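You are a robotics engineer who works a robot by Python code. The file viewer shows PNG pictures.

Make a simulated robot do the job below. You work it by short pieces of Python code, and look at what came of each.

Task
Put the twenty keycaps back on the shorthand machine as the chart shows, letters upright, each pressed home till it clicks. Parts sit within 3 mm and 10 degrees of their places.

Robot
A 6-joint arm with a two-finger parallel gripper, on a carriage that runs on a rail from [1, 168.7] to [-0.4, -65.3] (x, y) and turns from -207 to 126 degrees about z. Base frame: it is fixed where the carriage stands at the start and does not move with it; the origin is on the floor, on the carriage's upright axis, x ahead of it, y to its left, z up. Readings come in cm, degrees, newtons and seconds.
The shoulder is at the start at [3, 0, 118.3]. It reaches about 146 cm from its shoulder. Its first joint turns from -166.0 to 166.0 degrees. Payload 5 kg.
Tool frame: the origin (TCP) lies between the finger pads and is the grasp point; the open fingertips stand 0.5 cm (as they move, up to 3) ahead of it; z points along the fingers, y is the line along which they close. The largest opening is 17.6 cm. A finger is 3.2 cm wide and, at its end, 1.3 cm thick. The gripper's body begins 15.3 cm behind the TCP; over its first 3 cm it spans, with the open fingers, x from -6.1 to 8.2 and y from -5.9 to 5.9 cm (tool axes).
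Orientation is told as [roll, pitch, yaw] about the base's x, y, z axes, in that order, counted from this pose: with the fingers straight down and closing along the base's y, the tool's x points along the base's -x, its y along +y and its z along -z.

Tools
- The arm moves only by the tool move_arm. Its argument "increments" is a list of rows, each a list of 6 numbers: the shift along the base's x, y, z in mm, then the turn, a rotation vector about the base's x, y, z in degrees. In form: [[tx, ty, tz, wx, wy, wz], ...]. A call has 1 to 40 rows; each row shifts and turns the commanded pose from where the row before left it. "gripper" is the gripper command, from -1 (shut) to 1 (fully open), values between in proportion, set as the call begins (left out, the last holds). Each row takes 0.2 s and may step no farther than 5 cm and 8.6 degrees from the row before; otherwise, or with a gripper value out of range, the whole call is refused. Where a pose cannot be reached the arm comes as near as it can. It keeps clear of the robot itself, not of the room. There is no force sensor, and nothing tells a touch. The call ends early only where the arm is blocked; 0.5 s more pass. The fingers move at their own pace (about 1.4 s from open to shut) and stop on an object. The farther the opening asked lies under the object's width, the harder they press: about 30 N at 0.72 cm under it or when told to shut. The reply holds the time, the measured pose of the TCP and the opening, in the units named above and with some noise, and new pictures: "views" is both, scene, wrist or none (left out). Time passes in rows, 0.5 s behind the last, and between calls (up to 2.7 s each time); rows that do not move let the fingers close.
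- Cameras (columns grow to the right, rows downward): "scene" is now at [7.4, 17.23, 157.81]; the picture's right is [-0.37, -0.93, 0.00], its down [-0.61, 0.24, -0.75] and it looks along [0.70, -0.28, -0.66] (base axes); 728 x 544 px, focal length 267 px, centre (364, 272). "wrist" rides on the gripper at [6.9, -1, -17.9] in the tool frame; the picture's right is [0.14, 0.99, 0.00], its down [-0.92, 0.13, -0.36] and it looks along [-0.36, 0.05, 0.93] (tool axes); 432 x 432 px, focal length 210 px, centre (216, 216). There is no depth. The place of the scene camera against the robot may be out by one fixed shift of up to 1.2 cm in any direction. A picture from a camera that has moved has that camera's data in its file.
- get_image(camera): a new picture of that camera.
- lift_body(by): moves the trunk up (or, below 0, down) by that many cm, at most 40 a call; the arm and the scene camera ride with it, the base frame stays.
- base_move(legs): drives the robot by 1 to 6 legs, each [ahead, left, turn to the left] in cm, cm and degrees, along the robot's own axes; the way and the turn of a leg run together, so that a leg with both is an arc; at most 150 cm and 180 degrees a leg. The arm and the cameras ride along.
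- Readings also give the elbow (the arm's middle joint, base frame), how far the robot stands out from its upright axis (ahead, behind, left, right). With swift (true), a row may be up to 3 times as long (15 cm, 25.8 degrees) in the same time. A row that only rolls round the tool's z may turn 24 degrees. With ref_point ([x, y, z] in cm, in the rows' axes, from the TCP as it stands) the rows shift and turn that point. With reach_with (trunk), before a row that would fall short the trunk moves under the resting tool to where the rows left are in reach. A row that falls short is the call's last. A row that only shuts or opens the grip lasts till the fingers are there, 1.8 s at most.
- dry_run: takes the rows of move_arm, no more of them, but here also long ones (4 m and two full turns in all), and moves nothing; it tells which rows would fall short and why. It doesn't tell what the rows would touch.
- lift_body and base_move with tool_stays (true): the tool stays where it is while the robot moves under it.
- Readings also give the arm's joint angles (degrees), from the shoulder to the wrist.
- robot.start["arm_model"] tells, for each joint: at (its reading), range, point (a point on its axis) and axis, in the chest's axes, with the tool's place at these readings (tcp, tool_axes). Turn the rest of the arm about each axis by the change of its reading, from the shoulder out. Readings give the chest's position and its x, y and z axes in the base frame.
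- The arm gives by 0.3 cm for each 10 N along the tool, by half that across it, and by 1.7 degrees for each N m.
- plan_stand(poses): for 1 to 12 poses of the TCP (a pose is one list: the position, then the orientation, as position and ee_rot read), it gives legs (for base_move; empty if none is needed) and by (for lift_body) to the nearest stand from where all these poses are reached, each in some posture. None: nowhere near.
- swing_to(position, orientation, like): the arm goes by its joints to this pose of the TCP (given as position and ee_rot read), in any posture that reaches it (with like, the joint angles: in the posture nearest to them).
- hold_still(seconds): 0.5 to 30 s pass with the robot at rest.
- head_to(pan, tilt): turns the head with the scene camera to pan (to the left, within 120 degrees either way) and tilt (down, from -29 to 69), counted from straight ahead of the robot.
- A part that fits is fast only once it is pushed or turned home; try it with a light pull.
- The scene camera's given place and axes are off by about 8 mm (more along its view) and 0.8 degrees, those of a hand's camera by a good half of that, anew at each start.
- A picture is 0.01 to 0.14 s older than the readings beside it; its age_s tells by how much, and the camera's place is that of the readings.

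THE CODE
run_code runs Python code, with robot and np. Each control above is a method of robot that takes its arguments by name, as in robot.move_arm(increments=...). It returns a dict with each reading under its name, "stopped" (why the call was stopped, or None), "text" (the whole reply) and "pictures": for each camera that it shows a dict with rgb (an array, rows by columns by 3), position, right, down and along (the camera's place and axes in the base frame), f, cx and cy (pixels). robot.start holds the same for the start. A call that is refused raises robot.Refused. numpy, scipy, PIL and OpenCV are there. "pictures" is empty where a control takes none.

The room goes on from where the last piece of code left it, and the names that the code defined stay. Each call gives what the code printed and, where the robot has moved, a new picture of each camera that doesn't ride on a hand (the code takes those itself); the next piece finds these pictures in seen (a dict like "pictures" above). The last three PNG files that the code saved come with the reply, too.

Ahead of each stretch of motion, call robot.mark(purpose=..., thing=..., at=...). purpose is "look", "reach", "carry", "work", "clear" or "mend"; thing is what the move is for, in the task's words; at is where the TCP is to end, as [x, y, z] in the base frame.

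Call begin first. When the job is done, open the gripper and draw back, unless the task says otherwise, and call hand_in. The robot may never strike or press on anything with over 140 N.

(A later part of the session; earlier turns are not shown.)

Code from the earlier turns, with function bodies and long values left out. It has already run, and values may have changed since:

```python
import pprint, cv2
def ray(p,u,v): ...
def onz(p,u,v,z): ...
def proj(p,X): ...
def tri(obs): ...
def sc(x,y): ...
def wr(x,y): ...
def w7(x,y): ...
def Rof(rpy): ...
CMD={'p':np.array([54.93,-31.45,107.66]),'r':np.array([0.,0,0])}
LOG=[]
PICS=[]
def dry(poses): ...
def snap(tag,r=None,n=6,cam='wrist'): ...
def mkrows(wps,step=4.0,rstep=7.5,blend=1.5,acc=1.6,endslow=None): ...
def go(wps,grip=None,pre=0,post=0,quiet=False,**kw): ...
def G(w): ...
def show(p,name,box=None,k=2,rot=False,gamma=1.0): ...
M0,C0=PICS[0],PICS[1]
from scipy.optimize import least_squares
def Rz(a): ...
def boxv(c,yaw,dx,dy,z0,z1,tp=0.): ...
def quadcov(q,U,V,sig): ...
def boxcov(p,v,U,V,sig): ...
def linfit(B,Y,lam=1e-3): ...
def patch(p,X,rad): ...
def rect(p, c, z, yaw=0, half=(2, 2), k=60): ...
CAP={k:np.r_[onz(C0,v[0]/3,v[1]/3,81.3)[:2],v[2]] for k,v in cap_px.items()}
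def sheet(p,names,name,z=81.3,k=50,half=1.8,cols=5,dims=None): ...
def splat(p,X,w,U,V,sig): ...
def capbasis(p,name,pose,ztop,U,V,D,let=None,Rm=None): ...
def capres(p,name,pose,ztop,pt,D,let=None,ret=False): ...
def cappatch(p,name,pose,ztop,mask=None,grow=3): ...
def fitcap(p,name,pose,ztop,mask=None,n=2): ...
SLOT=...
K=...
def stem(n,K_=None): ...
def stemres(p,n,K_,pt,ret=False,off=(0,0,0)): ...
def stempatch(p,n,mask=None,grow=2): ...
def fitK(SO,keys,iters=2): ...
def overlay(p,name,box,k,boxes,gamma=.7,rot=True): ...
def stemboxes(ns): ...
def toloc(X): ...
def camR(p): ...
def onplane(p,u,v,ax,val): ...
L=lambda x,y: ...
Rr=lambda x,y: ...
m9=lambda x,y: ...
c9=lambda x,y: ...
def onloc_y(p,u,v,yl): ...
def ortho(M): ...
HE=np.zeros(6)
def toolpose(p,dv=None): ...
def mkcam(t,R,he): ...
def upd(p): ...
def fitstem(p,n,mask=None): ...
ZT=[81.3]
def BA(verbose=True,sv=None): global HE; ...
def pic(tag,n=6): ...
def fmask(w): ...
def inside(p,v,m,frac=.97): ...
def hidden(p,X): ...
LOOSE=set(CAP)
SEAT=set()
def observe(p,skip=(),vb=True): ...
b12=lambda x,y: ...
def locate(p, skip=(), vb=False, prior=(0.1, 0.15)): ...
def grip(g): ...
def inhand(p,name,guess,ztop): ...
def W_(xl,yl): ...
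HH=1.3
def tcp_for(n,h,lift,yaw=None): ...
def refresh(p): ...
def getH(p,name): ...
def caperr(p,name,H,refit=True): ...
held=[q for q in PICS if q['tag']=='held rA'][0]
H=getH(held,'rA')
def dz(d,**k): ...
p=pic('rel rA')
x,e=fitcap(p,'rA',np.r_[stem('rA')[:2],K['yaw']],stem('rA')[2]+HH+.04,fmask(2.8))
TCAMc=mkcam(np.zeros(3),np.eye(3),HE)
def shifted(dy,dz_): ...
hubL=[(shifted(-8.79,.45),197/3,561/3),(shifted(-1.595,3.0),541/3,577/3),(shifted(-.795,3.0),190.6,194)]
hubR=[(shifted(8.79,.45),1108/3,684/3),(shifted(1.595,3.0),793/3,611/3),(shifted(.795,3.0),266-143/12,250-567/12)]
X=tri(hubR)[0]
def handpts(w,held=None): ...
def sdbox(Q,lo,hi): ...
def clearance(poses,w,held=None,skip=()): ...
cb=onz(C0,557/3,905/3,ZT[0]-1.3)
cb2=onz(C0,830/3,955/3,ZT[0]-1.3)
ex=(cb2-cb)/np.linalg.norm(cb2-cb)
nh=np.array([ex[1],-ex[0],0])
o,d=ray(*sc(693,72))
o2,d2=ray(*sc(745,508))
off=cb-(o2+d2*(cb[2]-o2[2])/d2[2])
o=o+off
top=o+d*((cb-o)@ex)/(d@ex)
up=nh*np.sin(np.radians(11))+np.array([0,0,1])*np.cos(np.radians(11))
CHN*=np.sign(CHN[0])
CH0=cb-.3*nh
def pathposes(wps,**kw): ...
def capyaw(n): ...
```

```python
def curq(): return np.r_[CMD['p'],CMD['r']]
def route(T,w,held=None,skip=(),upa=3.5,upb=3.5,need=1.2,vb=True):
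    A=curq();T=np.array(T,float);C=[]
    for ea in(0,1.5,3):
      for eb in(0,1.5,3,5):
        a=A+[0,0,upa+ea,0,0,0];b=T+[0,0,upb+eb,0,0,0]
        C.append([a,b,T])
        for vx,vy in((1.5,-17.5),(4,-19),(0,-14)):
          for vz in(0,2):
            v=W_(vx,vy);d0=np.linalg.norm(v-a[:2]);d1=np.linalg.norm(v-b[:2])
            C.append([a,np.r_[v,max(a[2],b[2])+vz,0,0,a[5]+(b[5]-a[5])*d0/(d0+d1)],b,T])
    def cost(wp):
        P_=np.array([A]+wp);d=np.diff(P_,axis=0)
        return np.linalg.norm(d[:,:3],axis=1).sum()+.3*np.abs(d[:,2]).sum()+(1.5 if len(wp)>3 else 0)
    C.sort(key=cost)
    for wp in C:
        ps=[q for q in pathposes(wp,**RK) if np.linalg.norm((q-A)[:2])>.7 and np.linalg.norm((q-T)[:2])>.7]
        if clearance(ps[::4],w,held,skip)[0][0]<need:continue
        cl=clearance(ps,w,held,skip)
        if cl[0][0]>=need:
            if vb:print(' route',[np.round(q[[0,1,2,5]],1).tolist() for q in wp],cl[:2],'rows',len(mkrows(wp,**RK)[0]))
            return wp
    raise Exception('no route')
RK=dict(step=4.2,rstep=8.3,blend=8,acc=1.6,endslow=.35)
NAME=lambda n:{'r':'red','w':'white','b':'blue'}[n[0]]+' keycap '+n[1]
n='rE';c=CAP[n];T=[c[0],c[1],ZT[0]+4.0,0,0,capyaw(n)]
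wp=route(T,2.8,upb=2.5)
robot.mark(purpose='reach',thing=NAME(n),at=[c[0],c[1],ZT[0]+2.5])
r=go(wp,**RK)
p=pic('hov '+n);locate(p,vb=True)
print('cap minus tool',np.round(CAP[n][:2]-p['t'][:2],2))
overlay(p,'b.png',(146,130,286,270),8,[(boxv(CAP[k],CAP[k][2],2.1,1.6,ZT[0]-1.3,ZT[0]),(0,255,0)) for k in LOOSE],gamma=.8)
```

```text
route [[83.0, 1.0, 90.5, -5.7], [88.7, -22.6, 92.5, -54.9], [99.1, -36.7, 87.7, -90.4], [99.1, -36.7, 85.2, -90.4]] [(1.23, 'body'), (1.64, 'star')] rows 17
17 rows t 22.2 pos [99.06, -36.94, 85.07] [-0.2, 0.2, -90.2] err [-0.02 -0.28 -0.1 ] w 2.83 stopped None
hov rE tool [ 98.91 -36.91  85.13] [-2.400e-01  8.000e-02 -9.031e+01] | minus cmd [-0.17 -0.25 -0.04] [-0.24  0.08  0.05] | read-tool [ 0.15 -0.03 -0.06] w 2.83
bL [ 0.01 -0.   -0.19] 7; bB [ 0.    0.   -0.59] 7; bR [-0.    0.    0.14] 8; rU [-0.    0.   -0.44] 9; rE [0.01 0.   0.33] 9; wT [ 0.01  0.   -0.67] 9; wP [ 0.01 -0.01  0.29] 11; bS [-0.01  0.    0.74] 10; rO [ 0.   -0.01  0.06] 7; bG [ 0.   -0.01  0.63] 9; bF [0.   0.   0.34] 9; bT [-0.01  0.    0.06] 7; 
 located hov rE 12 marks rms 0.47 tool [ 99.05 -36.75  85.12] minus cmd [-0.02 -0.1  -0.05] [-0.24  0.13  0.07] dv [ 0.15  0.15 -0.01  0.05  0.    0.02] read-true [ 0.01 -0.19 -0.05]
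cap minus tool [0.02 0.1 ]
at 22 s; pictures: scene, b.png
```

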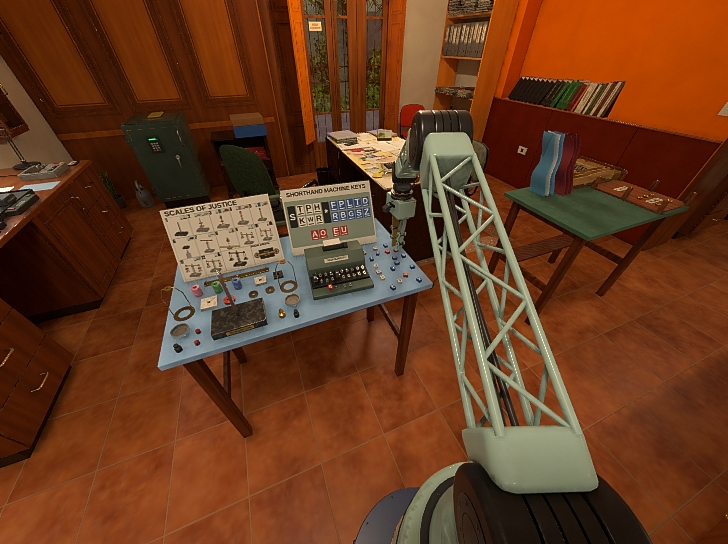

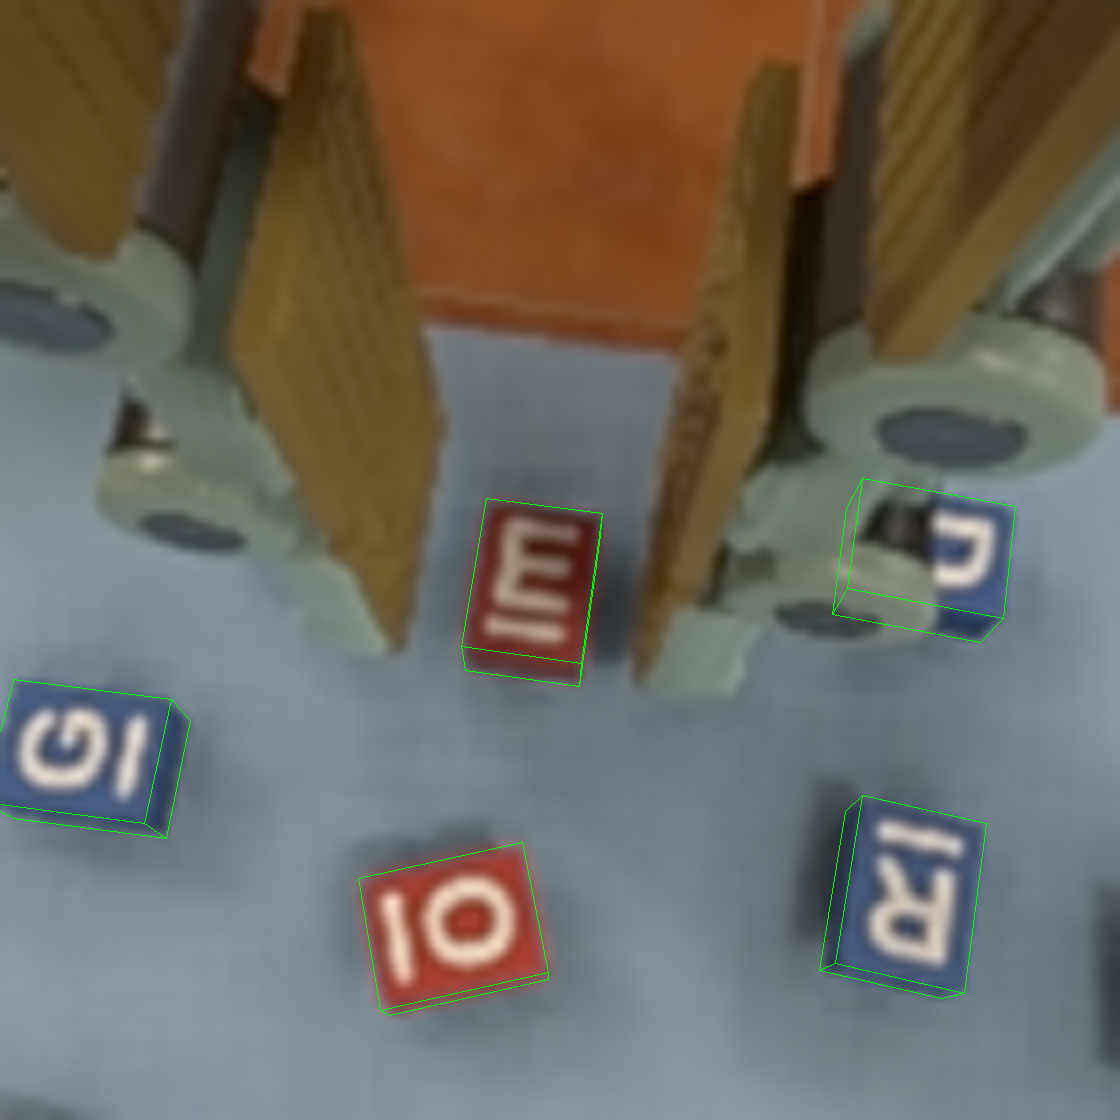

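```python
SEATP={'rA':stem('rA')+[0,0,1.34]}
def seatmask(p,n,m):
    # only the top face of a seated cap, as its neighbours crowd it
    c=SEATP[n];a=np.zeros((432,432),np.uint8)
    q=proj(p,boxv(c,K['yaw'],2.15,1.65,c[2]-.01,c[2]));cv2.fillConvexPoly(a,cv2.convexHull(np.round((q-.5)*8).astype(np.int32)),1,shift=3)
    return a*m
def observe_seated(p,skip=()):
    m=fmask(p['width']);out=[]
    for n in SEAT:
        if n in skip or n not in SEATP:continue
        c=SEATP[n]
        if not inside(p,boxv(c,K['yaw'],2.1,1.6,c[2]-.01,c[2]),m) or hidden(p,c):continue
        g=np.r_[c[:2],K['yaw']];x,e=fitcap(p,n,g,c[2],seatmask(p,n,m),n=1)
        if np.linalg.norm((x-g)[:2])>.08:
            old=SEATP[n];SEATP[n]=np.r_[x[:2],c[2]];x,e=fitcap(p,n,x,c[2],seatmask(p,n,m),n=1);SEATP[n]=old
        out.append(('S'+n,x-g,e))
        if np.linalg.norm((x-g)[:2])<.4 and e<25:p['obs'][('seat',n)]=proj(p,[x[0],x[1],c[2]]);p.setdefault('syaw',{})[n]=x[2]
    return out
def markX(k): return np.r_[CAP[k[1]][:2],ZT[0]] if k[0]=='cap' else stem(k[1]) if k[0]=='stem' else SEATP[k[1]]
SG={'cap':.15,'stem':.25,'seat':.2}
def locate(p,skip=(),vb=False,prior=(.1,.15),quiet=False):
    o=None
    for it in range(3):
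        p['obs']={};out=observe(p,skip,False)+observe_seated(p,skip);ks=list(p['obs'])
        if not ks: print('no marks');break
        X=np.array([markX(k) for k in ks]);uv=np.array([p['obs'][k] for k in ks]);sg=np.array([[SG[k[0]]] for k in ks])
        old=p['dv'].copy()
        o=least_squares(lambda d:np.r_[((proj(mkcam(*toolpose(p,d),HE),X)-uv)/sg).ravel(),d/np.repeat(prior,3)],old+1e-3,loss='soft_l1',f_scale=2.5)
        p['dv']=o.x;upd(p)
        if np.linalg.norm(o.x[:3]-old[:3])<.15:break
    refresh(p);de=(p['e']-p['cmd'][3:]+180)%360-180;p['nm']=len(ks);p['rms']=float(np.std(o.fun[:-6])) if o else 9
    if vb:print('; '.join('%s %s %d'%(k,np.round(d,2),e) for k,d,e in out))
    if not quiet:print(' %s: %d marks rms %.2f tool'%(p['tag'],len(ks),p['rms']),np.round(p['t'],2),'minus cmd',np.round(p['t']-p['cmd'][:3],2),np.round(de,2),'w',p['width'])
    return p
def pic(tag,n=5):
    p=snap(tag,n=n);p['raw']=(p['position'].copy(),ortho(camR(p)));p['dv']=np.zeros(6);p['obs']={};upd(p);return refresh(p)
def avgyaw():
    for k in LOOSE:
        ys=[(q['yaw'][k],1/np.linalg.norm(q['position']-np.r_[CAP[k][:2],ZT[0]])**4) for q in PICS if k in q.get('yaw',{}) and ('cap',k) in q['obs']]
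        if ys:a=np.array(ys);CAP[k][2]=np.average(a[:,0],weights=a[:,1])
ST={}
def take(n):
    r=grip(G(.7));assert 1.4<r['width']<1.7,r['width']
    p=pic('held '+n);locate(p,skip=[n]);H=getH(p,n);LOOSE.discard(n)
    ST.update(n=n,H=H);print(' grip depth',round(3-H[2],2));return H
def carry(n,lift=1.0):
    H=ST['H'];T=tcp_for(n,H,lift);wp=route(T,1.6,held=H,upa=4,upb=3)
    robot.mark(purpose='carry',thing=NAME(n),at=[float(v) for v in tcp_for(n,H,0)[:3]])
    r=go(wp,quiet=True,**RK);assert not r['stopped']
    p=pic('over '+n);locate(p,skip=[n]);ST['e']=caperr(p,n,H);return p
avgyaw()
n='rE';c=CAP[n];e=p['t']-CMD['p']
r=go([[c[0]-e[0],c[1]-e[1],ZT[0]+2.52,0,0,capyaw(n)]],step=1.2,acc=.6)
take(n);p=carry(n)
show(p,'b.png',(136,150,296,290),7,rot=True,gamma=.8)
```

```text
4 rows t 23.4 pos [99.16, -36.66, 83.51] [-0.1, 0.1, -90.2] err [ 0.06 -0.1  -0.18] w 2.83 stopped None
grip t 24.2 w 1.59 [99.15, -36.66, 83.53] None
 held rE: 11 marks rms 0.52 tool [ 99.11 -36.61  83.69] minus cmd [ 0.01 -0.05  0.  ] [-0.13  0.12 -0.05] w 1.59
 in hand rE world [ 99.15 -36.65 -92.46] tool [-0.046  0.045  2.524] dyaw -2.2 e 10.0
 grip depth 0.48
 route [[99.1, -36.6, 87.7, -90.2], [85.3, -17.2, 90.9, -35.3], [82.4, -4.7, 90.9, -5.7], [82.4, -4.7, 87.9, -5.7]] [(1.53, 'body'), (1.87, '@bZ')] rows 17
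 over rE: 13 marks rms 0.26 tool [82.47 -4.68 87.95] minus cmd [0.06 0.03 0.08] [-0.06  0.02  0.06] w 1.59
 in hand rE world [82.52 -4.71 -5.5 ] tool [-0.054 -0.022  2.524] dyaw 0.1 e 10.5
 cap bottom minus stem [ 0.061 -0.043  1.076] yaw err 0.06
at 28 s; pictures: scene, b.png
```

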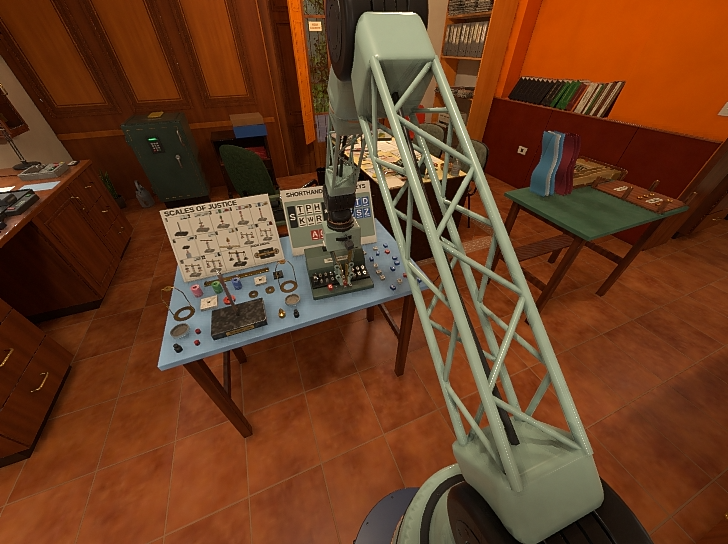

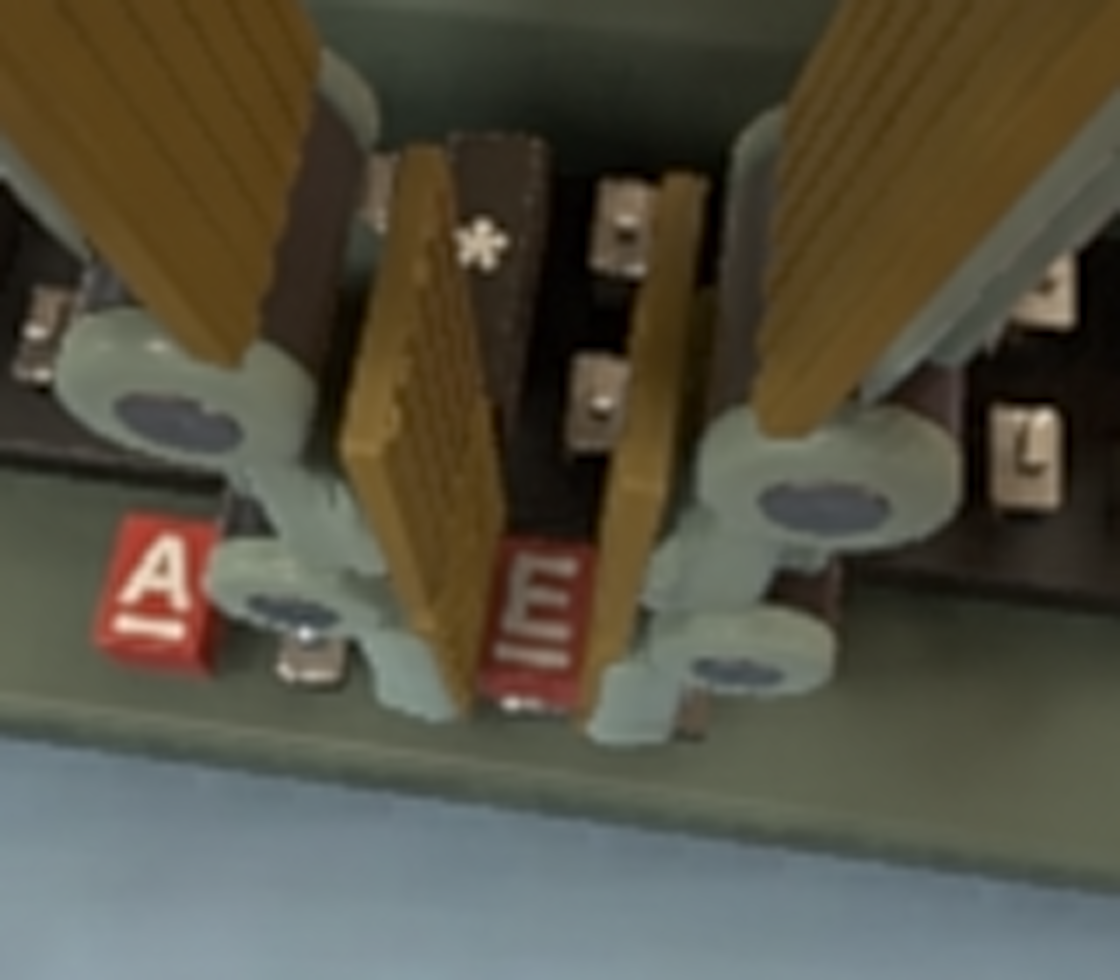

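```python
HY=[.0]
def caperr(p,name,H,vb=True):
    refresh(p);g=p['t']+p['R']@np.array([H[0],HY[0],H[2]])
    m=np.zeros((432,432),np.uint8);gs=np.r_[g[:2],p['e'][2]]
    q=proj(p,boxv(gs,gs[2],2.1,1.4,g[2]-.01,g[2]));cv2.fillConvexPoly(m,cv2.convexHull(np.round((q-.5)*8).astype(np.int32)),1,shift=3)
    x,e_=fitcap(p,name,gs,g[2],m,n=1);h=p['R'].T@(np.r_[x[:2],g[2]]-p['t']);p['h']=h
    b=p['t']+p['R']@np.array([h[0],HY[0],H[2]+HH]);e=b-stem(name)
    if vb:print('  cap bottom minus stem',np.round(e,3),'| in hand',np.round(h[:2],3),'dyaw %.1f fit %.0f'%(x[2]-gs[2],e_))
    return e
def engage(n,lift):
    e=ST['e'];q=curq();a=q+[-e[0],-e[1],.8-e[2],0,0,0];b=q+[-e[0],-e[1],lift-e[2],0,0,0]
    rows=[list((a-q)[:3]*10)+[0,0,0]];k=max(2,int(np.ceil((a[2]-b[2])/.28)))
    rows+=[[0,0,(b[2]-a[2])*10/k,0,0,0]]*k
    r=robot.move_arm(increments=[[float(v) for v in x] for x in rows]);LOG.append(r);CMD['p']=b[:3].copy();assert not r['stopped'],r['stopped']
    p=pic('in '+n);locate(p,skip=[n]);ST['e']=caperr(p,n,ST['H']);ST['zc']=lift;return p
def zrows(ds,**kw):
    r=robot.move_arm(increments=[[0.,0.,float(d*10),0.,0.,0.] for d in ds],**kw);LOG.append(r);CMD['p']=CMD['p']+[0,0,sum(ds)]
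    if r['stopped']:print('STOPPED',r['text'])
    return r
def presspull(n,over=.95,pull=.3):
    # cmd is now at ST['zc'] above the seat
    robot.mark(purpose='work',thing=NAME(n),at=[float(v) for v in tcp_for(n,ST['H'],0)[:3]])
    d=ST['zc']+over;u=over+pull
    r=zrows([-d*.4,-d*.35,-d*.25,0,u*.45,u*.35,u*.2])
    p=pic('pull '+n);locate(p,skip=[n]);ST['e']=caperr(p,n,ST['H']);return p
_=caperr(held,'rA',getH(held,'rA'))
ST['e']=caperr(p,n,ST['H'])
p=engage(n,.15)
if ST['e'][2]<.35: p=presspull(n)
```

```text
in hand rA world [ 94.34 -28.04  13.27] tool [-0.037  0.027  2.44 ] dyaw 0.7 e 6.6
  cap bottom minus stem [ 11.316 -29.246  -3.186] | in hand [-0.041  0.023] dyaw 1.5 fit 7
  cap bottom minus stem [ 0.062 -0.021  1.076] | in hand [-0.053 -0.019] dyaw 0.1 fit 9
 in rE: 10 marks rms 0.23 tool [82.37 -4.65 87.01] minus cmd [0.02 0.03 0.06] [-0.05 -0.03  0.06] w 1.59
  cap bottom minus stem [-0.034  0.006  0.132] | in hand [-0.052 -0.02 ] dyaw 0.3 fit 9
 pull rE: 10 marks rms 0.22 tool [82.35 -4.64 87.14] minus cmd [0.   0.04 0.04] [-0.02 -0.22  0.05] w 1.59
  cap bottom minus stem [-0.003  0.011  0.264] | in hand [-0.09  -0.018] dyaw 0.3 fit 9
at 31 s; pictures: scene
```

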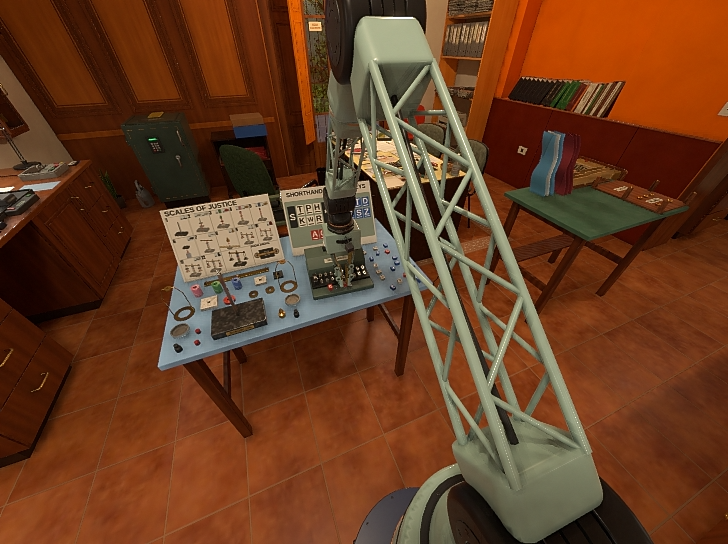

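```python
robot.mark(purpose='mend',thing=NAME(n),at=[float(v) for v in tcp_for(n,ST['H'],0)[:3]])
r=zrows([.3,.25,0,-.3,-.3,-.25,-.15]);ST['zc']=-.15
p=pic('in2 '+n);locate(p,skip=[n]);ST['e']=caperr(p,n,ST['H'])
r=zrows([-.2,-.15,0])
p=pic('in3 '+n);locate(p,skip=[n]);ST['e']=caperr(p,n,ST['H'])
print([ (q['tag'],round(q['raw'][0][2],2),q['tcp'][2]) for q in PICS[-5:]])
```

```text
in2 rE: 10 marks rms 0.15 tool [82.38 -4.66 86.91] minus cmd [0.03 0.03 0.26] [ 0.03 -0.05  0.05] w 1.59
  cap bottom minus stem [ 0.008 -0.001  0.038] | in hand [-0.089 -0.018] dyaw 0.3 fit 9
 in3 rE: 10 marks rms 0.21 tool [82.4  -4.68 86.78] minus cmd [0.06 0.   0.48] [ 0.11 -0.13  0.03] w 1.59
  cap bottom minus stem [ 0.043 -0.018 -0.094] | in hand [-0.09  -0.014] dyaw 0.6 fit 9
[('over rE', np.float64(105.93), np.float64(87.83)), ('in rE', np.float64(104.88), np.float64(87.05)), ('pull rE', np.float64(104.95), np.float64(87.07)), ('in2 rE', np.float64(104.86), np.float64(86.88)), ('in3 rE', np.float64(104.65), np.float64(86.75))]
at 33 s; pictures: scene
```

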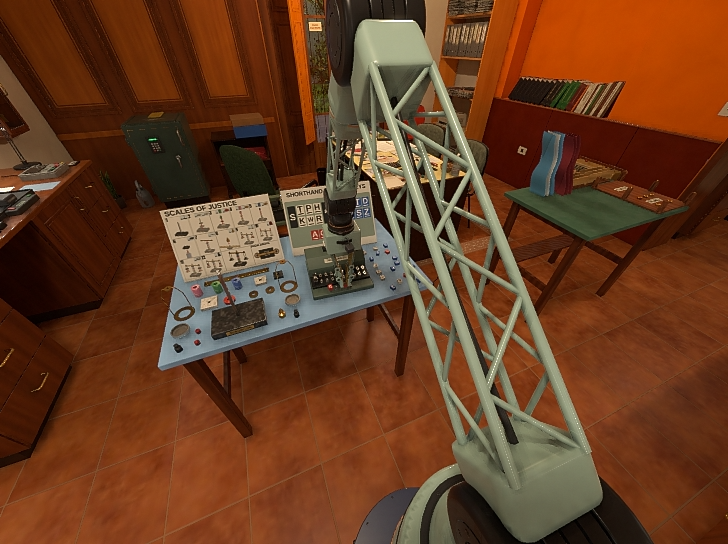

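```python
r=zrows([.3,.2,.1])
p=pic('pull2 '+n);locate(p,skip=[n]);ST['e']=caperr(p,n,ST['H'])
```

```text
pull2 rE: 10 marks rms 0.28 tool [82.4  -4.68 86.78] minus cmd [ 0.05  0.   -0.12] [ 0.18 -0.28  0.01] w 1.59
  cap bottom minus stem [ 0.046 -0.014 -0.092] | in hand [-0.089 -0.014] dyaw 0.6 fit 9
at 34 s; pictures: scene
```

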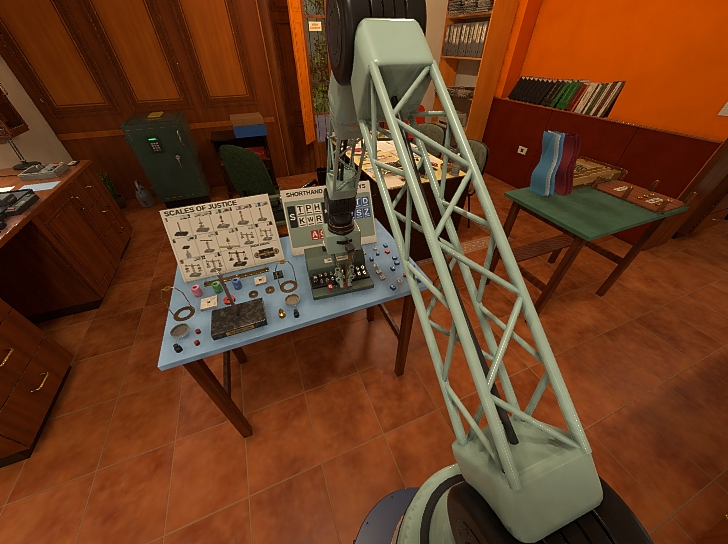

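```python
def release(n,w=2.8):
    robot.mark(purpose='clear',thing=NAME(n),at=[float(v) for v in CMD['p']+[0,0,3]])
    r=grip(G(w));SEAT.add(n);SEATP[n]=stem(n)+[0,0,1.34]
def reach(n,depth,w=2.8,shift=(0,0),setgrip=False,yaw=None,dtol=.07):
    avgyaw();c=CAP[n];yaw=capyaw(n) if yaw is None else yaw
    xy=c[:2]+(Rz(yaw)@[shift[0],shift[1],0])[:2]
    T=np.array([xy[0],xy[1],ZT[0]+3-depth+.02,0,0,yaw]);cl=clearance([T+[0,0,z,0,0,0] for z in(0,.5,1,2)],w,skip=[n]);print('==',n,'clear',cl[:2])
    assert cl[0][0]>.35
    wp=route(T,w,upa=3.5,upb=4)
    robot.mark(purpose='reach',thing=NAME(n),at=[float(v) for v in T[:3]])
    r=go(wp,grip=G(w) if setgrip else None,quiet=True,**RK);assert not r['stopped']
    p=pic('at '+n);locate(p)
    e=p['t']-[xy[0],xy[1],ZT[0]+3-depth];el=Rz(yaw).T@e;print('  off',np.round(el,2))
    if abs(e[2])>dtol or abs(el[0])>.3 or abs(el[1])>.3:
        r=go([np.r_[CMD['p']-e,CMD['r']]],step=.5,acc=.5,quiet=True);print('  corrected')
    return p
release('rE')
n='rO';p=reach(n,.35);H=take(n);p=carry(n)
show(p,'b.png',(136,150,296,290),7,rot=True,gamma=.8)
```

```text
grip t 34.6 w 2.79 [82.21, -4.71, 86.93] None
== rO clear [(0.74, 'bS'), (1.62, 'bG')]
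 route [[82.3, -4.7, 90.4, -5.7], [86.4, -20.8, 90.4, -81.2], [99.4, -32.1, 87.8, -159.5], [99.4, -32.1, 83.8, -159.5]] [(1.55, 'star'), (1.82, 'body')] rows 25
 at rO: 10 marks rms 0.54 tool [ 99.49 -32.05  83.85] minus cmd [0.05 0.06 0.01] [-0.16 -0.01  0.1 ] w 2.79
  off [-0.06 -0.04  0.03]
grip t 40.7 w 1.62 [99.4, -32.01, 83.87] None
 held rO: 9 marks rms 0.54 tool [ 99.38 -32.    83.88] minus cmd [-0.06  0.11  0.04] [-0.13 -0.01  0.11] w 1.62
 in hand rO world [  99.44  -31.98 -159.44] tool [0.056 0.009 2.71 ] dyaw -0.1 e 7.1
 grip depth 0.29
 route [[99.4, -32.1, 87.8, -159.5], [85.3, -17.2, 91.1, -73.7], [82.9, -1.1, 91.1, -5.7], [82.9, -1.1, 88.1, -5.7]] [(1.3, 'body'), (1.63, 'star')] rows 25
 over rO: 13 marks rms 0.41 tool [82.82 -1.   88.28] minus cmd [-0.06  0.08  0.22] [ 0.46 -0.01  0.01] w 1.62
  cap bottom minus stem [-0.039  0.101  1.219] | in hand [ 0.043 -0.002] dyaw 0.9 fit 9
at 46 s; pictures: scene, b.png
```

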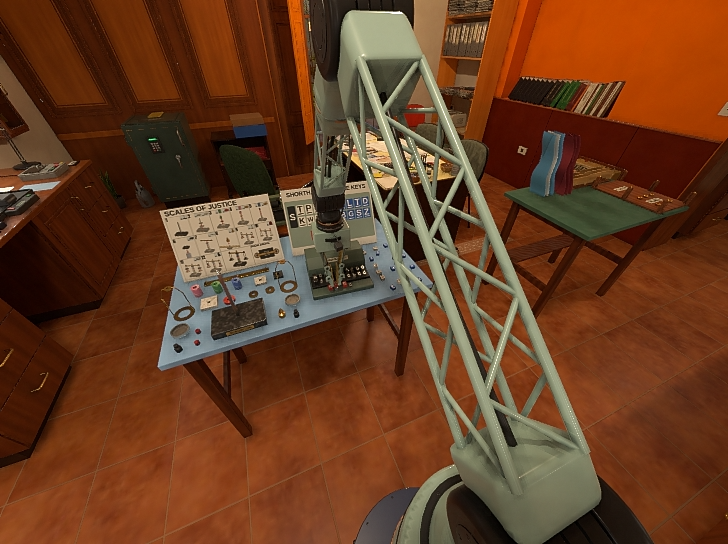

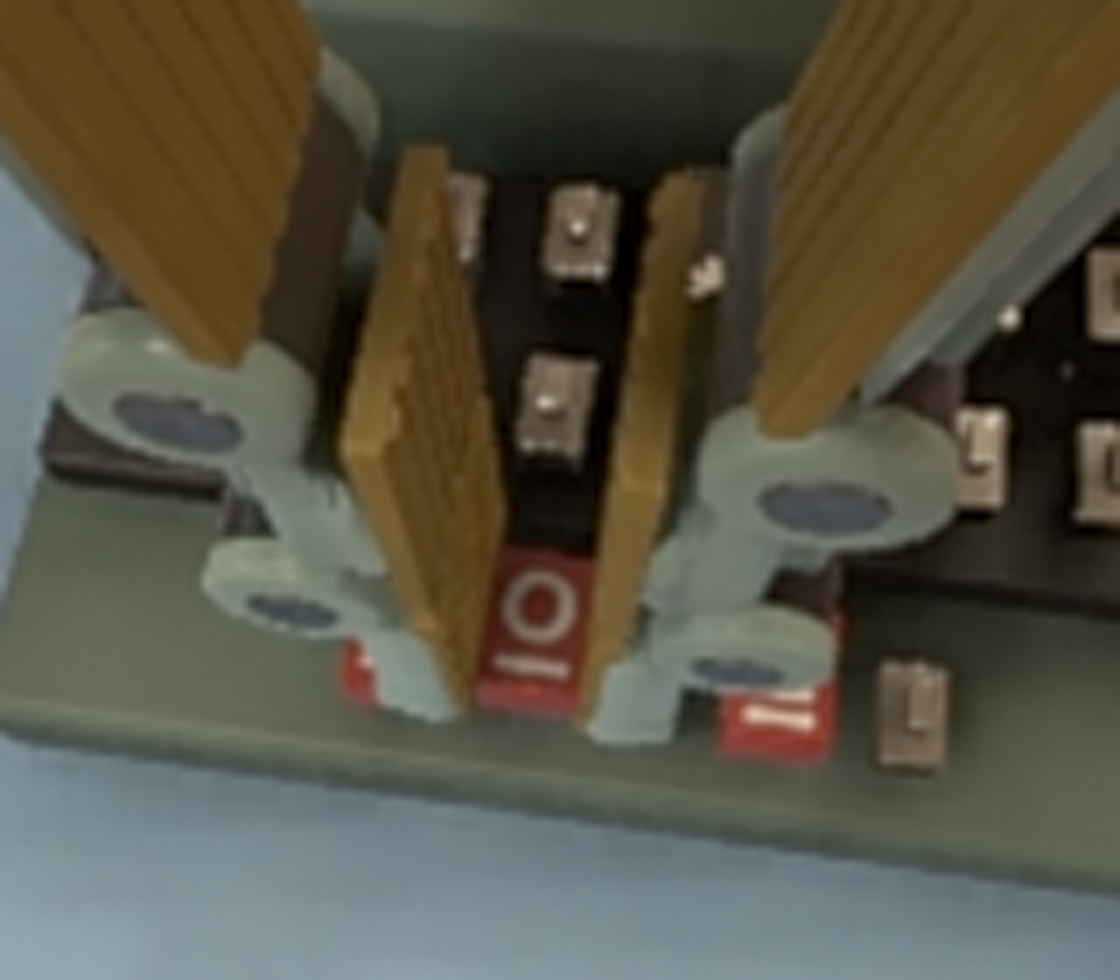

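```python
r=robot.hold_still(seconds=.5);LOG.append(r);print(r['clock'])
p=pic('over2 '+n);locate(p,skip=[n],vb=True);ST['e']=caperr(p,n,ST['H'])
print([ (q['tag'],np.round(toolpose(q,np.zeros(6))[0],2),q['tcp'],q['rpy'],q['age_s']) for q in PICS[-4:]])
```

```text
46.7
wK [-0.02  0.09  0.25] 7; wT [-0.07  0.15 -1.24] 9; wH [ 0.    0.09 -0.54] 5; bS [-0.06  0.11 -1.52] 7; bP [ 0.02  0.08 -0.23] 6; wW [ 0.01  0.08 -0.01] 5; swH [-0.01  0.02  0.  ] 9; sbT [-0.01  0.05  0.  ] 13; sbD [0.   0.05 0.  ] 8; swR [0.01 0.03 0.  ] 7; sbG [0.03 0.04 0.  ] 11; sbS [0.03 0.06 0.  ] 12; sbZ [0.01 0.07 0.  ] 9; srU [0.05 0.02 0.  ] 7
 over2 rO: 14 marks rms 0.41 tool [82.81 -1.02 88.26] minus cmd [-0.06  0.07  0.2 ] [-0.06  0.1   0.04] w 1.62
  cap bottom minus stem [-0.053  0.052  1.198] | in hand [ 0.043 -0.002] dyaw 0.8 fit 9
[('at rO', array([ 99.44, -32.  ,  83.83]), array([ 99.45, -32.07,  83.77]), array([-1.000e-01,  0.000e+00, -1.594e+02]), 0.023), ('held rO', array([ 99.34, -31.88,  83.81]), array([ 99.4 , -32.01,  83.87]), array([-1.000e-01,  0.000e+00, -1.594e+02]), 0.043), ('over rO', array([82.85, -0.99, 88.22]), array([82.76, -1.05, 88.15]), array([ 0.4,  0.1, -5.7]), 0.019), ('over2 rO', array([82.85, -0.99, 88.23]), array([82.77, -1.07, 88.14]), array([-0.2,  0.1, -5.6]), 0.031)]
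at 47 s; pictures: scene
```

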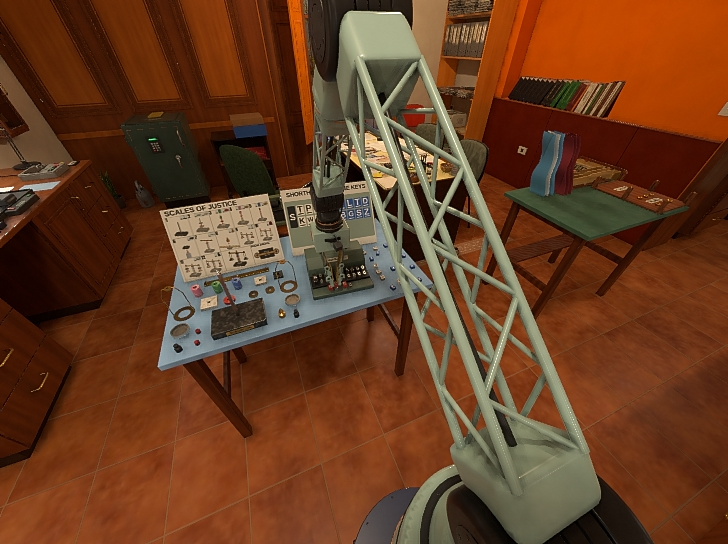

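```python
dep=3-ST['H'][2]
p=engage(n,dep+.06)
assert ST['e'][2]<.52
r=grip(G(2.2));r=zrows([.3,.3])
p=pic('set '+n);locate(p,skip=[n])
def setfit(p,n,z):
    SEATP[n]=stem(n)+[0,0,z];g=np.r_[stem(n)[:2],K['yaw']]
    x,e=fitcap(p,n,g,SEATP[n][2],seatmask(p,n,np.ones((432,432),np.uint8)),n=1);print('  on stem: off',np.round(x-g,2),'fit %.0f'%e);return x-g
d=setfit(p,n,1.44)
overlay(p,'b.png',(156,160,276,240),10,[(boxv(stem(n),K['yaw'],2.1,1.6,stem(n)[2]+.14,stem(n)[2]+1.44),(0,255,255))],gamma=.7)
```

```text
in rO: 13 marks rms 0.44 tool [82.89 -1.06 87.41] minus cmd [-0.04  0.07  0.2 ] [-0.03  0.16  0.05] w 1.62
  cap bottom minus stem [0.017 0.005 0.349] | in hand [ 0.042 -0.001] dyaw 0.6 fit 9
grip t 48.4 w 2.19 [82.83, -1.11, 87.41] None
 set rO: 13 marks rms 0.44 tool [82.89 -0.93 87.98] minus cmd [-0.03  0.2   0.17] [ 0.   -0.09  0.01] w 2.19
  on stem: off [ 0.    0.   -0.85] fit 7
at 49 s; pictures: scene, b.png
```

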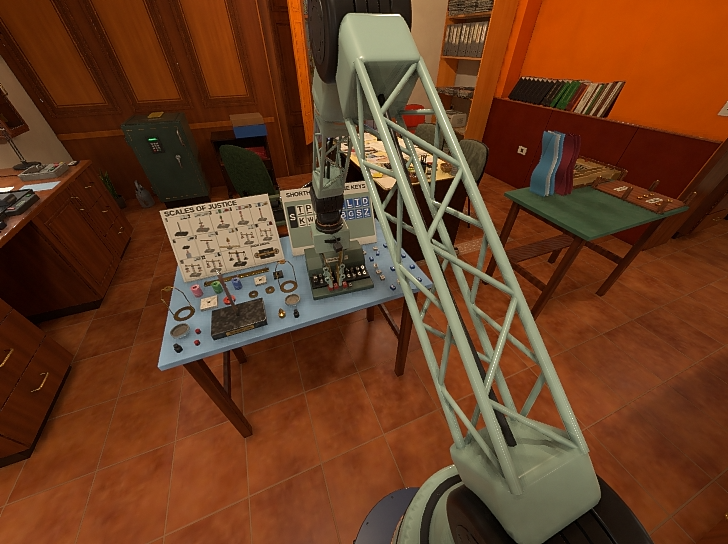

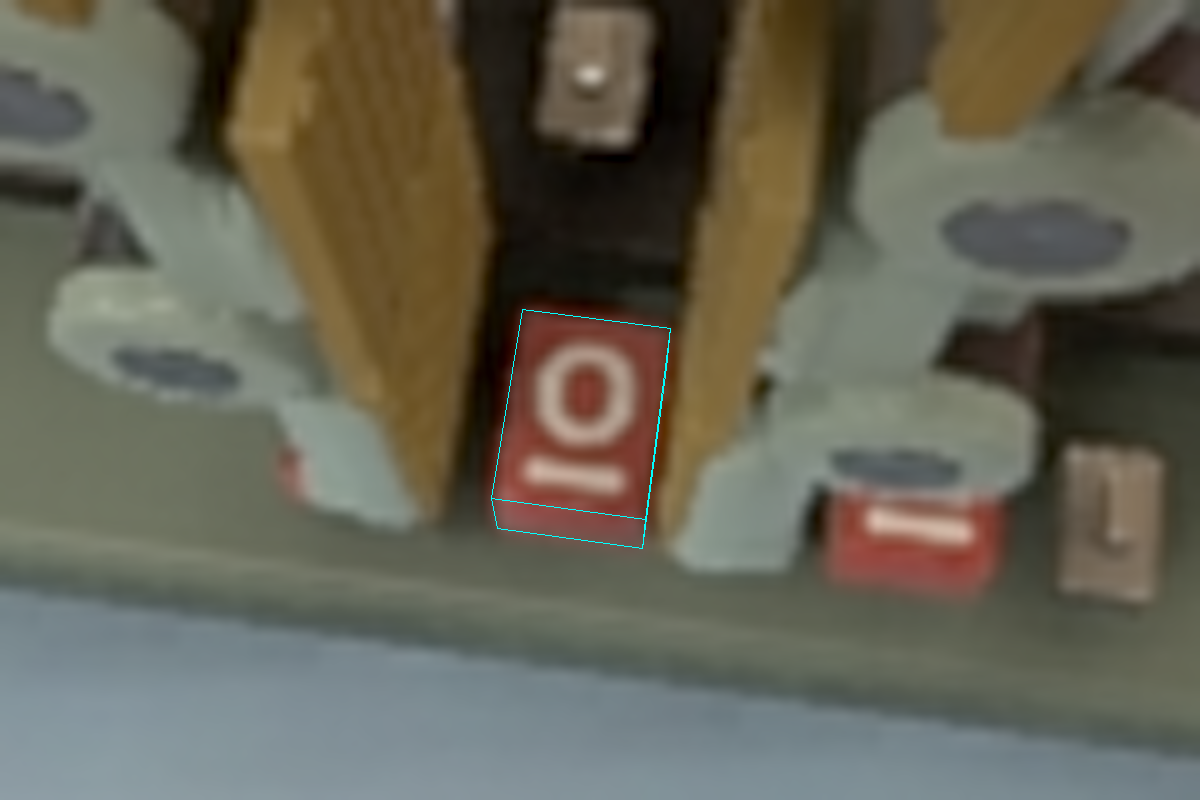

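```python
robot.mark(purpose='work',thing=NAME(n),at=[*map(float,stem(n)[:2]),float(stem(n)[2]+4.34)])
r=grip(-1)
tipgap=p['t'][2]-3.0-(stem(n)[2]+1.44);print('gap',tipgap)
d=tipgap+.2
r=zrows([-d*.4,-d*.35,-d*.25,0])
p=pic('touch '+n);locate(p,skip=[n]);print('  tcp over plate',round(p['t'][2]-stem(n)[2],3))
r=zrows([-.35,-.3,0])
p=pic('press '+n);locate(p,skip=[n]);print('  tcp over plate',round(p['t'][2]-stem(n)[2],3))
show(p,'b.png',(136,150,296,290),7,rot=True,gamma=.8)
```

```text
grip t 49.7 w 0.0 [82.88, -1.09, 87.85] None
gap 0.4871196151654118
 touch rO: 12 marks rms 0.42 tool [82.87 -1.01 87.27] minus cmd [-0.06  0.12  0.14] [-0.13 -0.06  0.  ] w 0.0
  tcp over plate 4.214
 press rO: 12 marks rms 0.35 tool [82.88 -1.01 87.14] minus cmd [-0.05  0.12  0.67] [-0.07  0.2   0.02] w 0.0
  tcp over plate 4.092
at 51 s; pictures: scene, b.png
```

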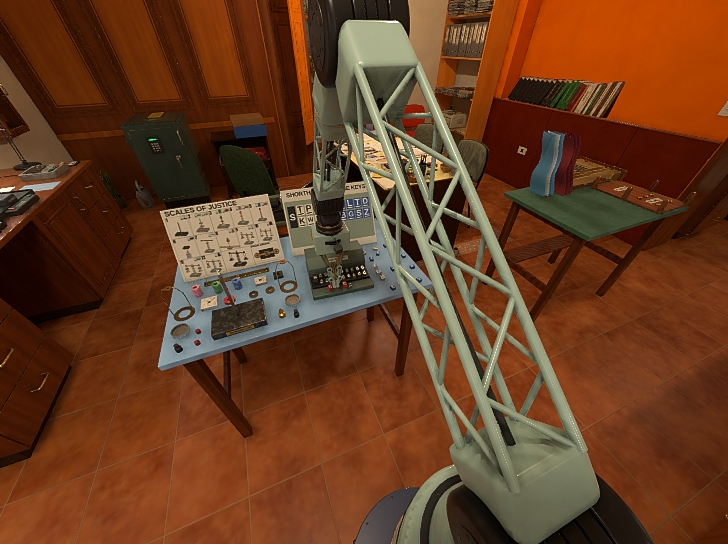

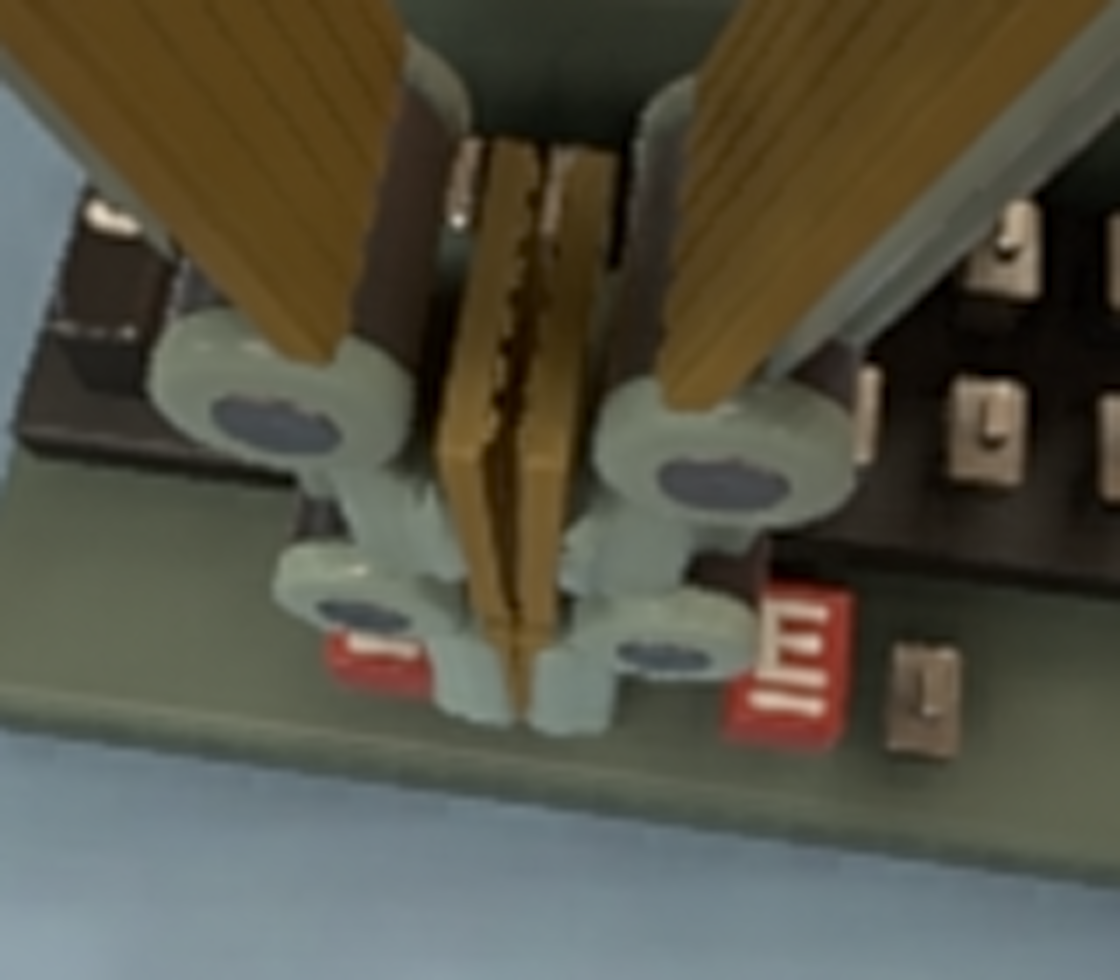

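```python
r=zrows([-.25,-.2,0])
p=pic('press2 '+n);locate(p,skip=[n]);print('  tcp over plate',round(p['t'][2]-stem(n)[2],3))
```

```text
press2 rO: 12 marks rms 0.37 tool [82.87 -1.01 87.13] minus cmd [-0.05  0.12  1.1 ] [-0.09 -0.05  0.04] w 0.0
  tcp over plate 4.078
at 52 s; pictures: scene
```

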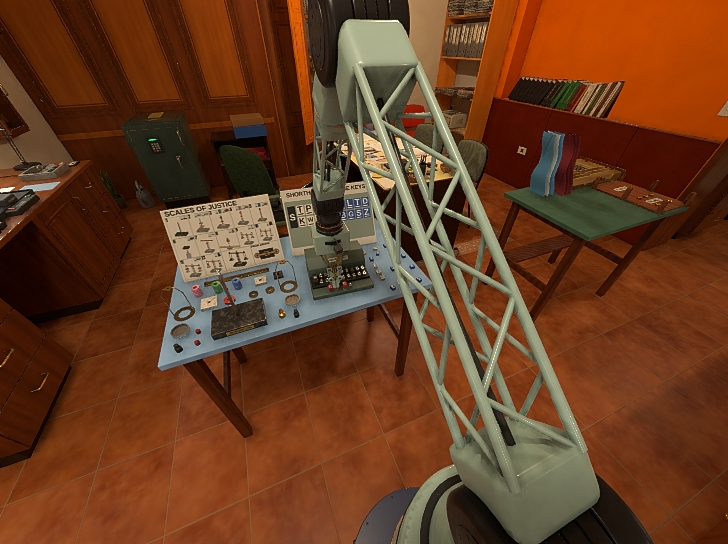

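```python
TCAMc=mkcam(np.zeros(3),np.eye(3),HE)
def hub(p,guess,rad=(7,4)):
    g=np.array(guess,float)
    for it in range(4):
        u0,v0=np.round(g).astype(int);us=np.arange(u0-rad[0]-3,u0+rad[0]+4);vs=np.arange(v0-rad[1]-3,v0+rad[1]+4)
        U,V=np.meshgrid(us+.5,vs+.5);I=p['rgb'][vs[0]:vs[-1]+1,us[0]:us[-1]+1]
        a=(I[...,2]-I[...,1])/(I.sum(-1)+1);m=((U-g[0])/(rad[0]+2))**2+((V-g[1])/(rad[1]+1.5))**2<1
        lo,hi=np.percentile(a[m],[15,85]);w=np.clip((a-lo)/(hi-lo)-.25,0,.5)*m
        g=np.array([(U*w).sum(),(V*w).sum()])/w.sum()
    return g
for q in PICS:
    if q['width']>5:continue
    w=q['width'];out=[]
    for sg in(-1,1):
        g=hub(q,proj(TCAMc,[1.66,sg*(w/2+1.93),-6.45]));out.append(onplane(TCAMc,*g,0,1.66)[1:])
    for sg in(-1,1):
        g=hub(q,proj(TCAMc,[1.66,sg*(w/2+1.8),-1.55]),(5,2));out.append(onplane(TCAMc,*g,0,1.66)[1:])
    out=np.array(out);print('%-11s w %.2f'%(q['tag'],w),np.round(out.ravel(),2),'z2 %.3f z1 %.3f'%(out[:2,1].mean(),out[2:,1].mean()))
```

```text
hov rA      w 3.19 [-3.56 -6.34  3.73 -6.11 -3.55 -0.38  3.21 -1.08] z2 -6.225 z1 -0.732
low rA      w 3.19 [-3.58 -6.33  4.15 -5.33 -3.81  0.07  3.42 -0.81] z2 -5.830 z1 -0.368
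held rA     w 1.59 [-2.7  -6.48  2.95 -5.97 -2.57 -0.4   3.12 -0.02] z2 -6.228 z1 -0.209
over rA     w 1.59 [-2.71 -6.47  2.83 -6.37 -2.57 -1.31  2.59 -1.4 ] z2 -6.422 z1 -1.353
over rA 2   w 1.59 [-2.71 -6.47  2.82 -6.37 -2.58 -1.32  2.6  -1.39] z2 -6.419 z1 -1.358
tip rA      w 1.59 [-2.71 -6.47  2.77 -6.45 -2.59 -1.35  2.6  -1.39] z2 -6.460 z1 -1.368
in rA       w 1.59 [-2.71 -6.47  2.76 -6.47 -2.58 -1.35  2.59 -1.38] z2 -6.471 z1 -1.361
press rA 1  w 1.59 [-2.7  -6.47  2.75 -6.48 -2.58 -1.36  2.59 -1.4 ] z2 -6.475 z1 -1.377
press rA 2  w 1.59 [-2.71 -6.47  2.77 -6.47 -2.58 -1.36  2.6  -1.38] z2 -6.473 z1 -1.367
pull rA     w 1.59 [-2.71 -6.47  2.76 -6.47 -2.59 -1.36  2.57 -1.38] z2 -6.471 z1 -1.368
rel rA      w 2.83 [-3.36 -6.37  3.58 -6.08 -3.25 -1.22  3.29 -1.29] z2 -6.221 z1 -1.253
hov rE      w 2.83 [-3.41 -6.28  3.48 -6.22 -3.26 -0.15  3.66 -0.35] z2 -6.250 z1 -0.248
held rE     w 1.59 [-2.71 -6.44  2.77 -6.43 -2.58 -0.18  3.25 -0.05] z2 -6.436 z1 -0.114
over rE     w 1.59 [-2.71 -6.47  2.71 -6.49 -2.58 -1.35  2.63 -1.21] z2 -6.482 z1 -1.279
in rE       w 1.59 [-2.71 -6.47  2.71 -6.5  -2.59 -1.36  2.63 -1.37] z2 -6.483 z1 -1.365
pull rE     w 1.59 [-2.71 -6.46  2.72 -6.5  -2.57 -1.35  2.62 -1.37] z2 -6.483 z1 -1.362
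in2 rE      w 1.59 [-2.71 -6.46  2.71 -6.49 -2.58 -1.37  2.62 -1.36] z2 -6.477 z1 -1.365
in3 rE      w 1.59 [-2.71 -6.47  2.72 -6.5  -2.57 -1.37  2.62 -1.36] z2 -6.483 z1 -1.366
pull2 rE    w 1.59 [-2.71 -6.47  2.72 -6.5  -2.57 -1.37  2.63 -1.36] z2 -6.483 z1 -1.368
at rO       w 2.79 [-3.45 -6.21  3.57 -5.96 -3.29 -0.24  3.7  -0.09] z2 -6.082 z1 -0.169
held rO     w 1.62 [-2.76 -6.41  2.92 -6.02 -2.59 -0.2   2.93 -0.34] z2 -6.214 z1 -0.269
over rO     w 1.62 [-2.71 -6.47  2.72 -6.5  -2.56 -1.31  2.59 -1.38] z2 -6.486 z1 -1.341
over2 rO    w 1.62 [-2.71 -6.47  2.72 -6.5  -2.55 -1.29  2.6  -1.37] z2 -6.484 z1 -1.329
in rO       w 1.62 [-2.7  -6.47  2.71 -6.5  -2.56 -1.31  2.59 -1.36] z2 -6.483 z1 -1.339
set rO      w 2.19 [-3.05 -6.44  3.07 -6.42 -2.93 -1.23  2.98 -1.34] z2 -6.432 z1 -1.287
touch rO    w 0.00 [-1.84 -6.7   1.86 -6.71 -1.72 -1.51  1.76 -1.62] z2 -6.708 z1 -1.565
press rO    w 0.00 [-1.83 -6.71  1.85 -6.72 -1.72 -1.5   1.78 -1.62] z2 -6.713 z1 -1.561
press2 rO   w 0.00 [-1.84 -6.7   1.86 -6.72 -1.7  -1.51  1.77 -1.62] z2 -6.709 z1 -1.563
at 52 s; pictures: none, as the robot has not moved
```

```python
SEAT.add('rO');SEATP['rO']=stem('rO')+[0,0,1.34]
def route(T,w,held=None,skip=(),upa=3.5,upb=3.5,need=1.2,vb=False):
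    A=curq();T=np.array(T,float);C=[]
    for ea in(0,1.5,3):
      for eb in(0,1.5,3,5):
        a=A+[0,0,upa+ea,0,0,0];b=T+[0,0,upb+eb,0,0,0]
        C.append([a,b,T])
        for vx,vy in((1.5,-17.5),(4,-19),(0,-14)):
          for vz in(0,2):
            v=W_(vx,vy);d0=np.linalg.norm(v-a[:2]);d1=np.linalg.norm(v-b[:2])
            C.append([a,np.r_[v,max(a[2],b[2])+vz,0,0,a[5]+(b[5]-a[5])*d0/(d0+d1)],b,T])
    def cost(wp):
        d=np.diff(np.array([A]+wp),axis=0)
        return np.linalg.norm(d[:,:3],axis=1).sum()+.3*np.abs(d[:,2]).sum()+(1.5 if len(wp)>3 else 0)
    C.sort(key=cost)
    for wp in C:
        ps=[q for q in pathposes(wp,**RK) if np.linalg.norm((q-A)[:2])>.7 and np.linalg.norm((q-T)[:2])>.7]
        if clearance(ps[::4],w,held,skip)[0][0]<need:continue
        cl=clearance(ps,w,held,skip)
        if cl[0][0]>=need:
            if vb:print(' route',[np.round(q[[0,1,2,5]],1).tolist() for q in wp],cl[:2])
            return wp
    raise Exception('no route')
def reach(n,hz,w=2.8,shift=(0,0),setgrip=False,yaw=None,dtol=.07,upa=3.5):
    avgyaw();c=CAP[n];yaw=capyaw(n) if yaw is None else yaw
    xy=c[:2]+(Rz(yaw)@[shift[0],shift[1],0])[:2]
    T=np.array([xy[0],xy[1],ZT[0]+hz-.02,0,0,yaw]);cl=clearance([T+[0,0,z,0,0,0] for z in(0,.5,1,2)],w,skip=[n]);print('==',n,'clear',cl[:2])
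    assert cl[0][0]>.35
    wp=route(T,w,upa=upa,upb=4)
    robot.mark(purpose='reach',thing=NAME(n),at=[float(v) for v in T[:3]])
    r=go(wp,grip=G(w) if setgrip else None,quiet=True,post=1,**RK);assert not r['stopped'],r['text']
    p=pic('at '+n);locate(p)
    e=p['t']-[xy[0],xy[1],ZT[0]+hz];el=Rz(yaw).T@e;print('  off',np.round(el,2))
    if abs(e[2])>dtol or abs(el[0])>.3 or abs(el[1])>.3:
        r=go([np.r_[CMD['p']-e,CMD['r']]],step=.5,acc=.5,quiet=True);print('  corrected')
    return p
def carry(n,lift=1.0):
    H=ST['H'];T=tcp_for(n,H,lift);wp=route(T,1.6,held=H,upa=4,upb=3)
    robot.mark(purpose='carry',thing=NAME(n),at=[float(v) for v in tcp_for(n,H,0)[:3]])
    r=go(wp,quiet=True,post=1,**RK);assert not r['stopped'],r['text']
    p=pic('over '+n);locate(p,skip=[n]);ST['e']=caperr(p,n,H);return p
print(dry([[93.8,-37.8,88,0,0,-90],[93.8,-37.8,83.7,0,0,capyaw('bD')]]))
n='bD';p=reach(n,2.52,setgrip=True,upa=5);H=take(n);p=carry(n)
show(p,'a.png',k=3,rot=True,gamma=.8)
```

```text
every row is in reach
== bD clear [(0.76, 'bR'), (2.23, 'bB')]
 at bD: 11 marks rms 0.52 tool [ 93.9  -37.74  83.72] minus cmd [0.11 0.1  0.05] [-0.23 -0.07  0.08] w 2.78
  off [-0.1  -0.1   0.03]
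grip t 58.9 w 1.6 [93.94, -37.74, 83.68] None
 held bD: 10 marks rms 0.53 tool [ 93.9  -37.75  83.71] minus cmd [0.11 0.09 0.04] [-0.23 -0.06  0.08] w 1.6
 in hand bD world [ 93.8  -37.74 177.12] tool [-0.102  0.006  2.539] dyaw -0.1 e 7.2
 grip depth 0.46
 over bD: 26 marks rms 0.64 tool [ 88.31 -14.83  89.74] minus cmd [-0.09 -0.05  0.03] [ 0.15 -0.14 -0.05] w 1.6
  cap bottom minus stem [-0.079 -0.044  1.033] | in hand [-0.103 -0.008] dyaw 0.4 fit 7
at 65 s; pictures: scene, a.png
```

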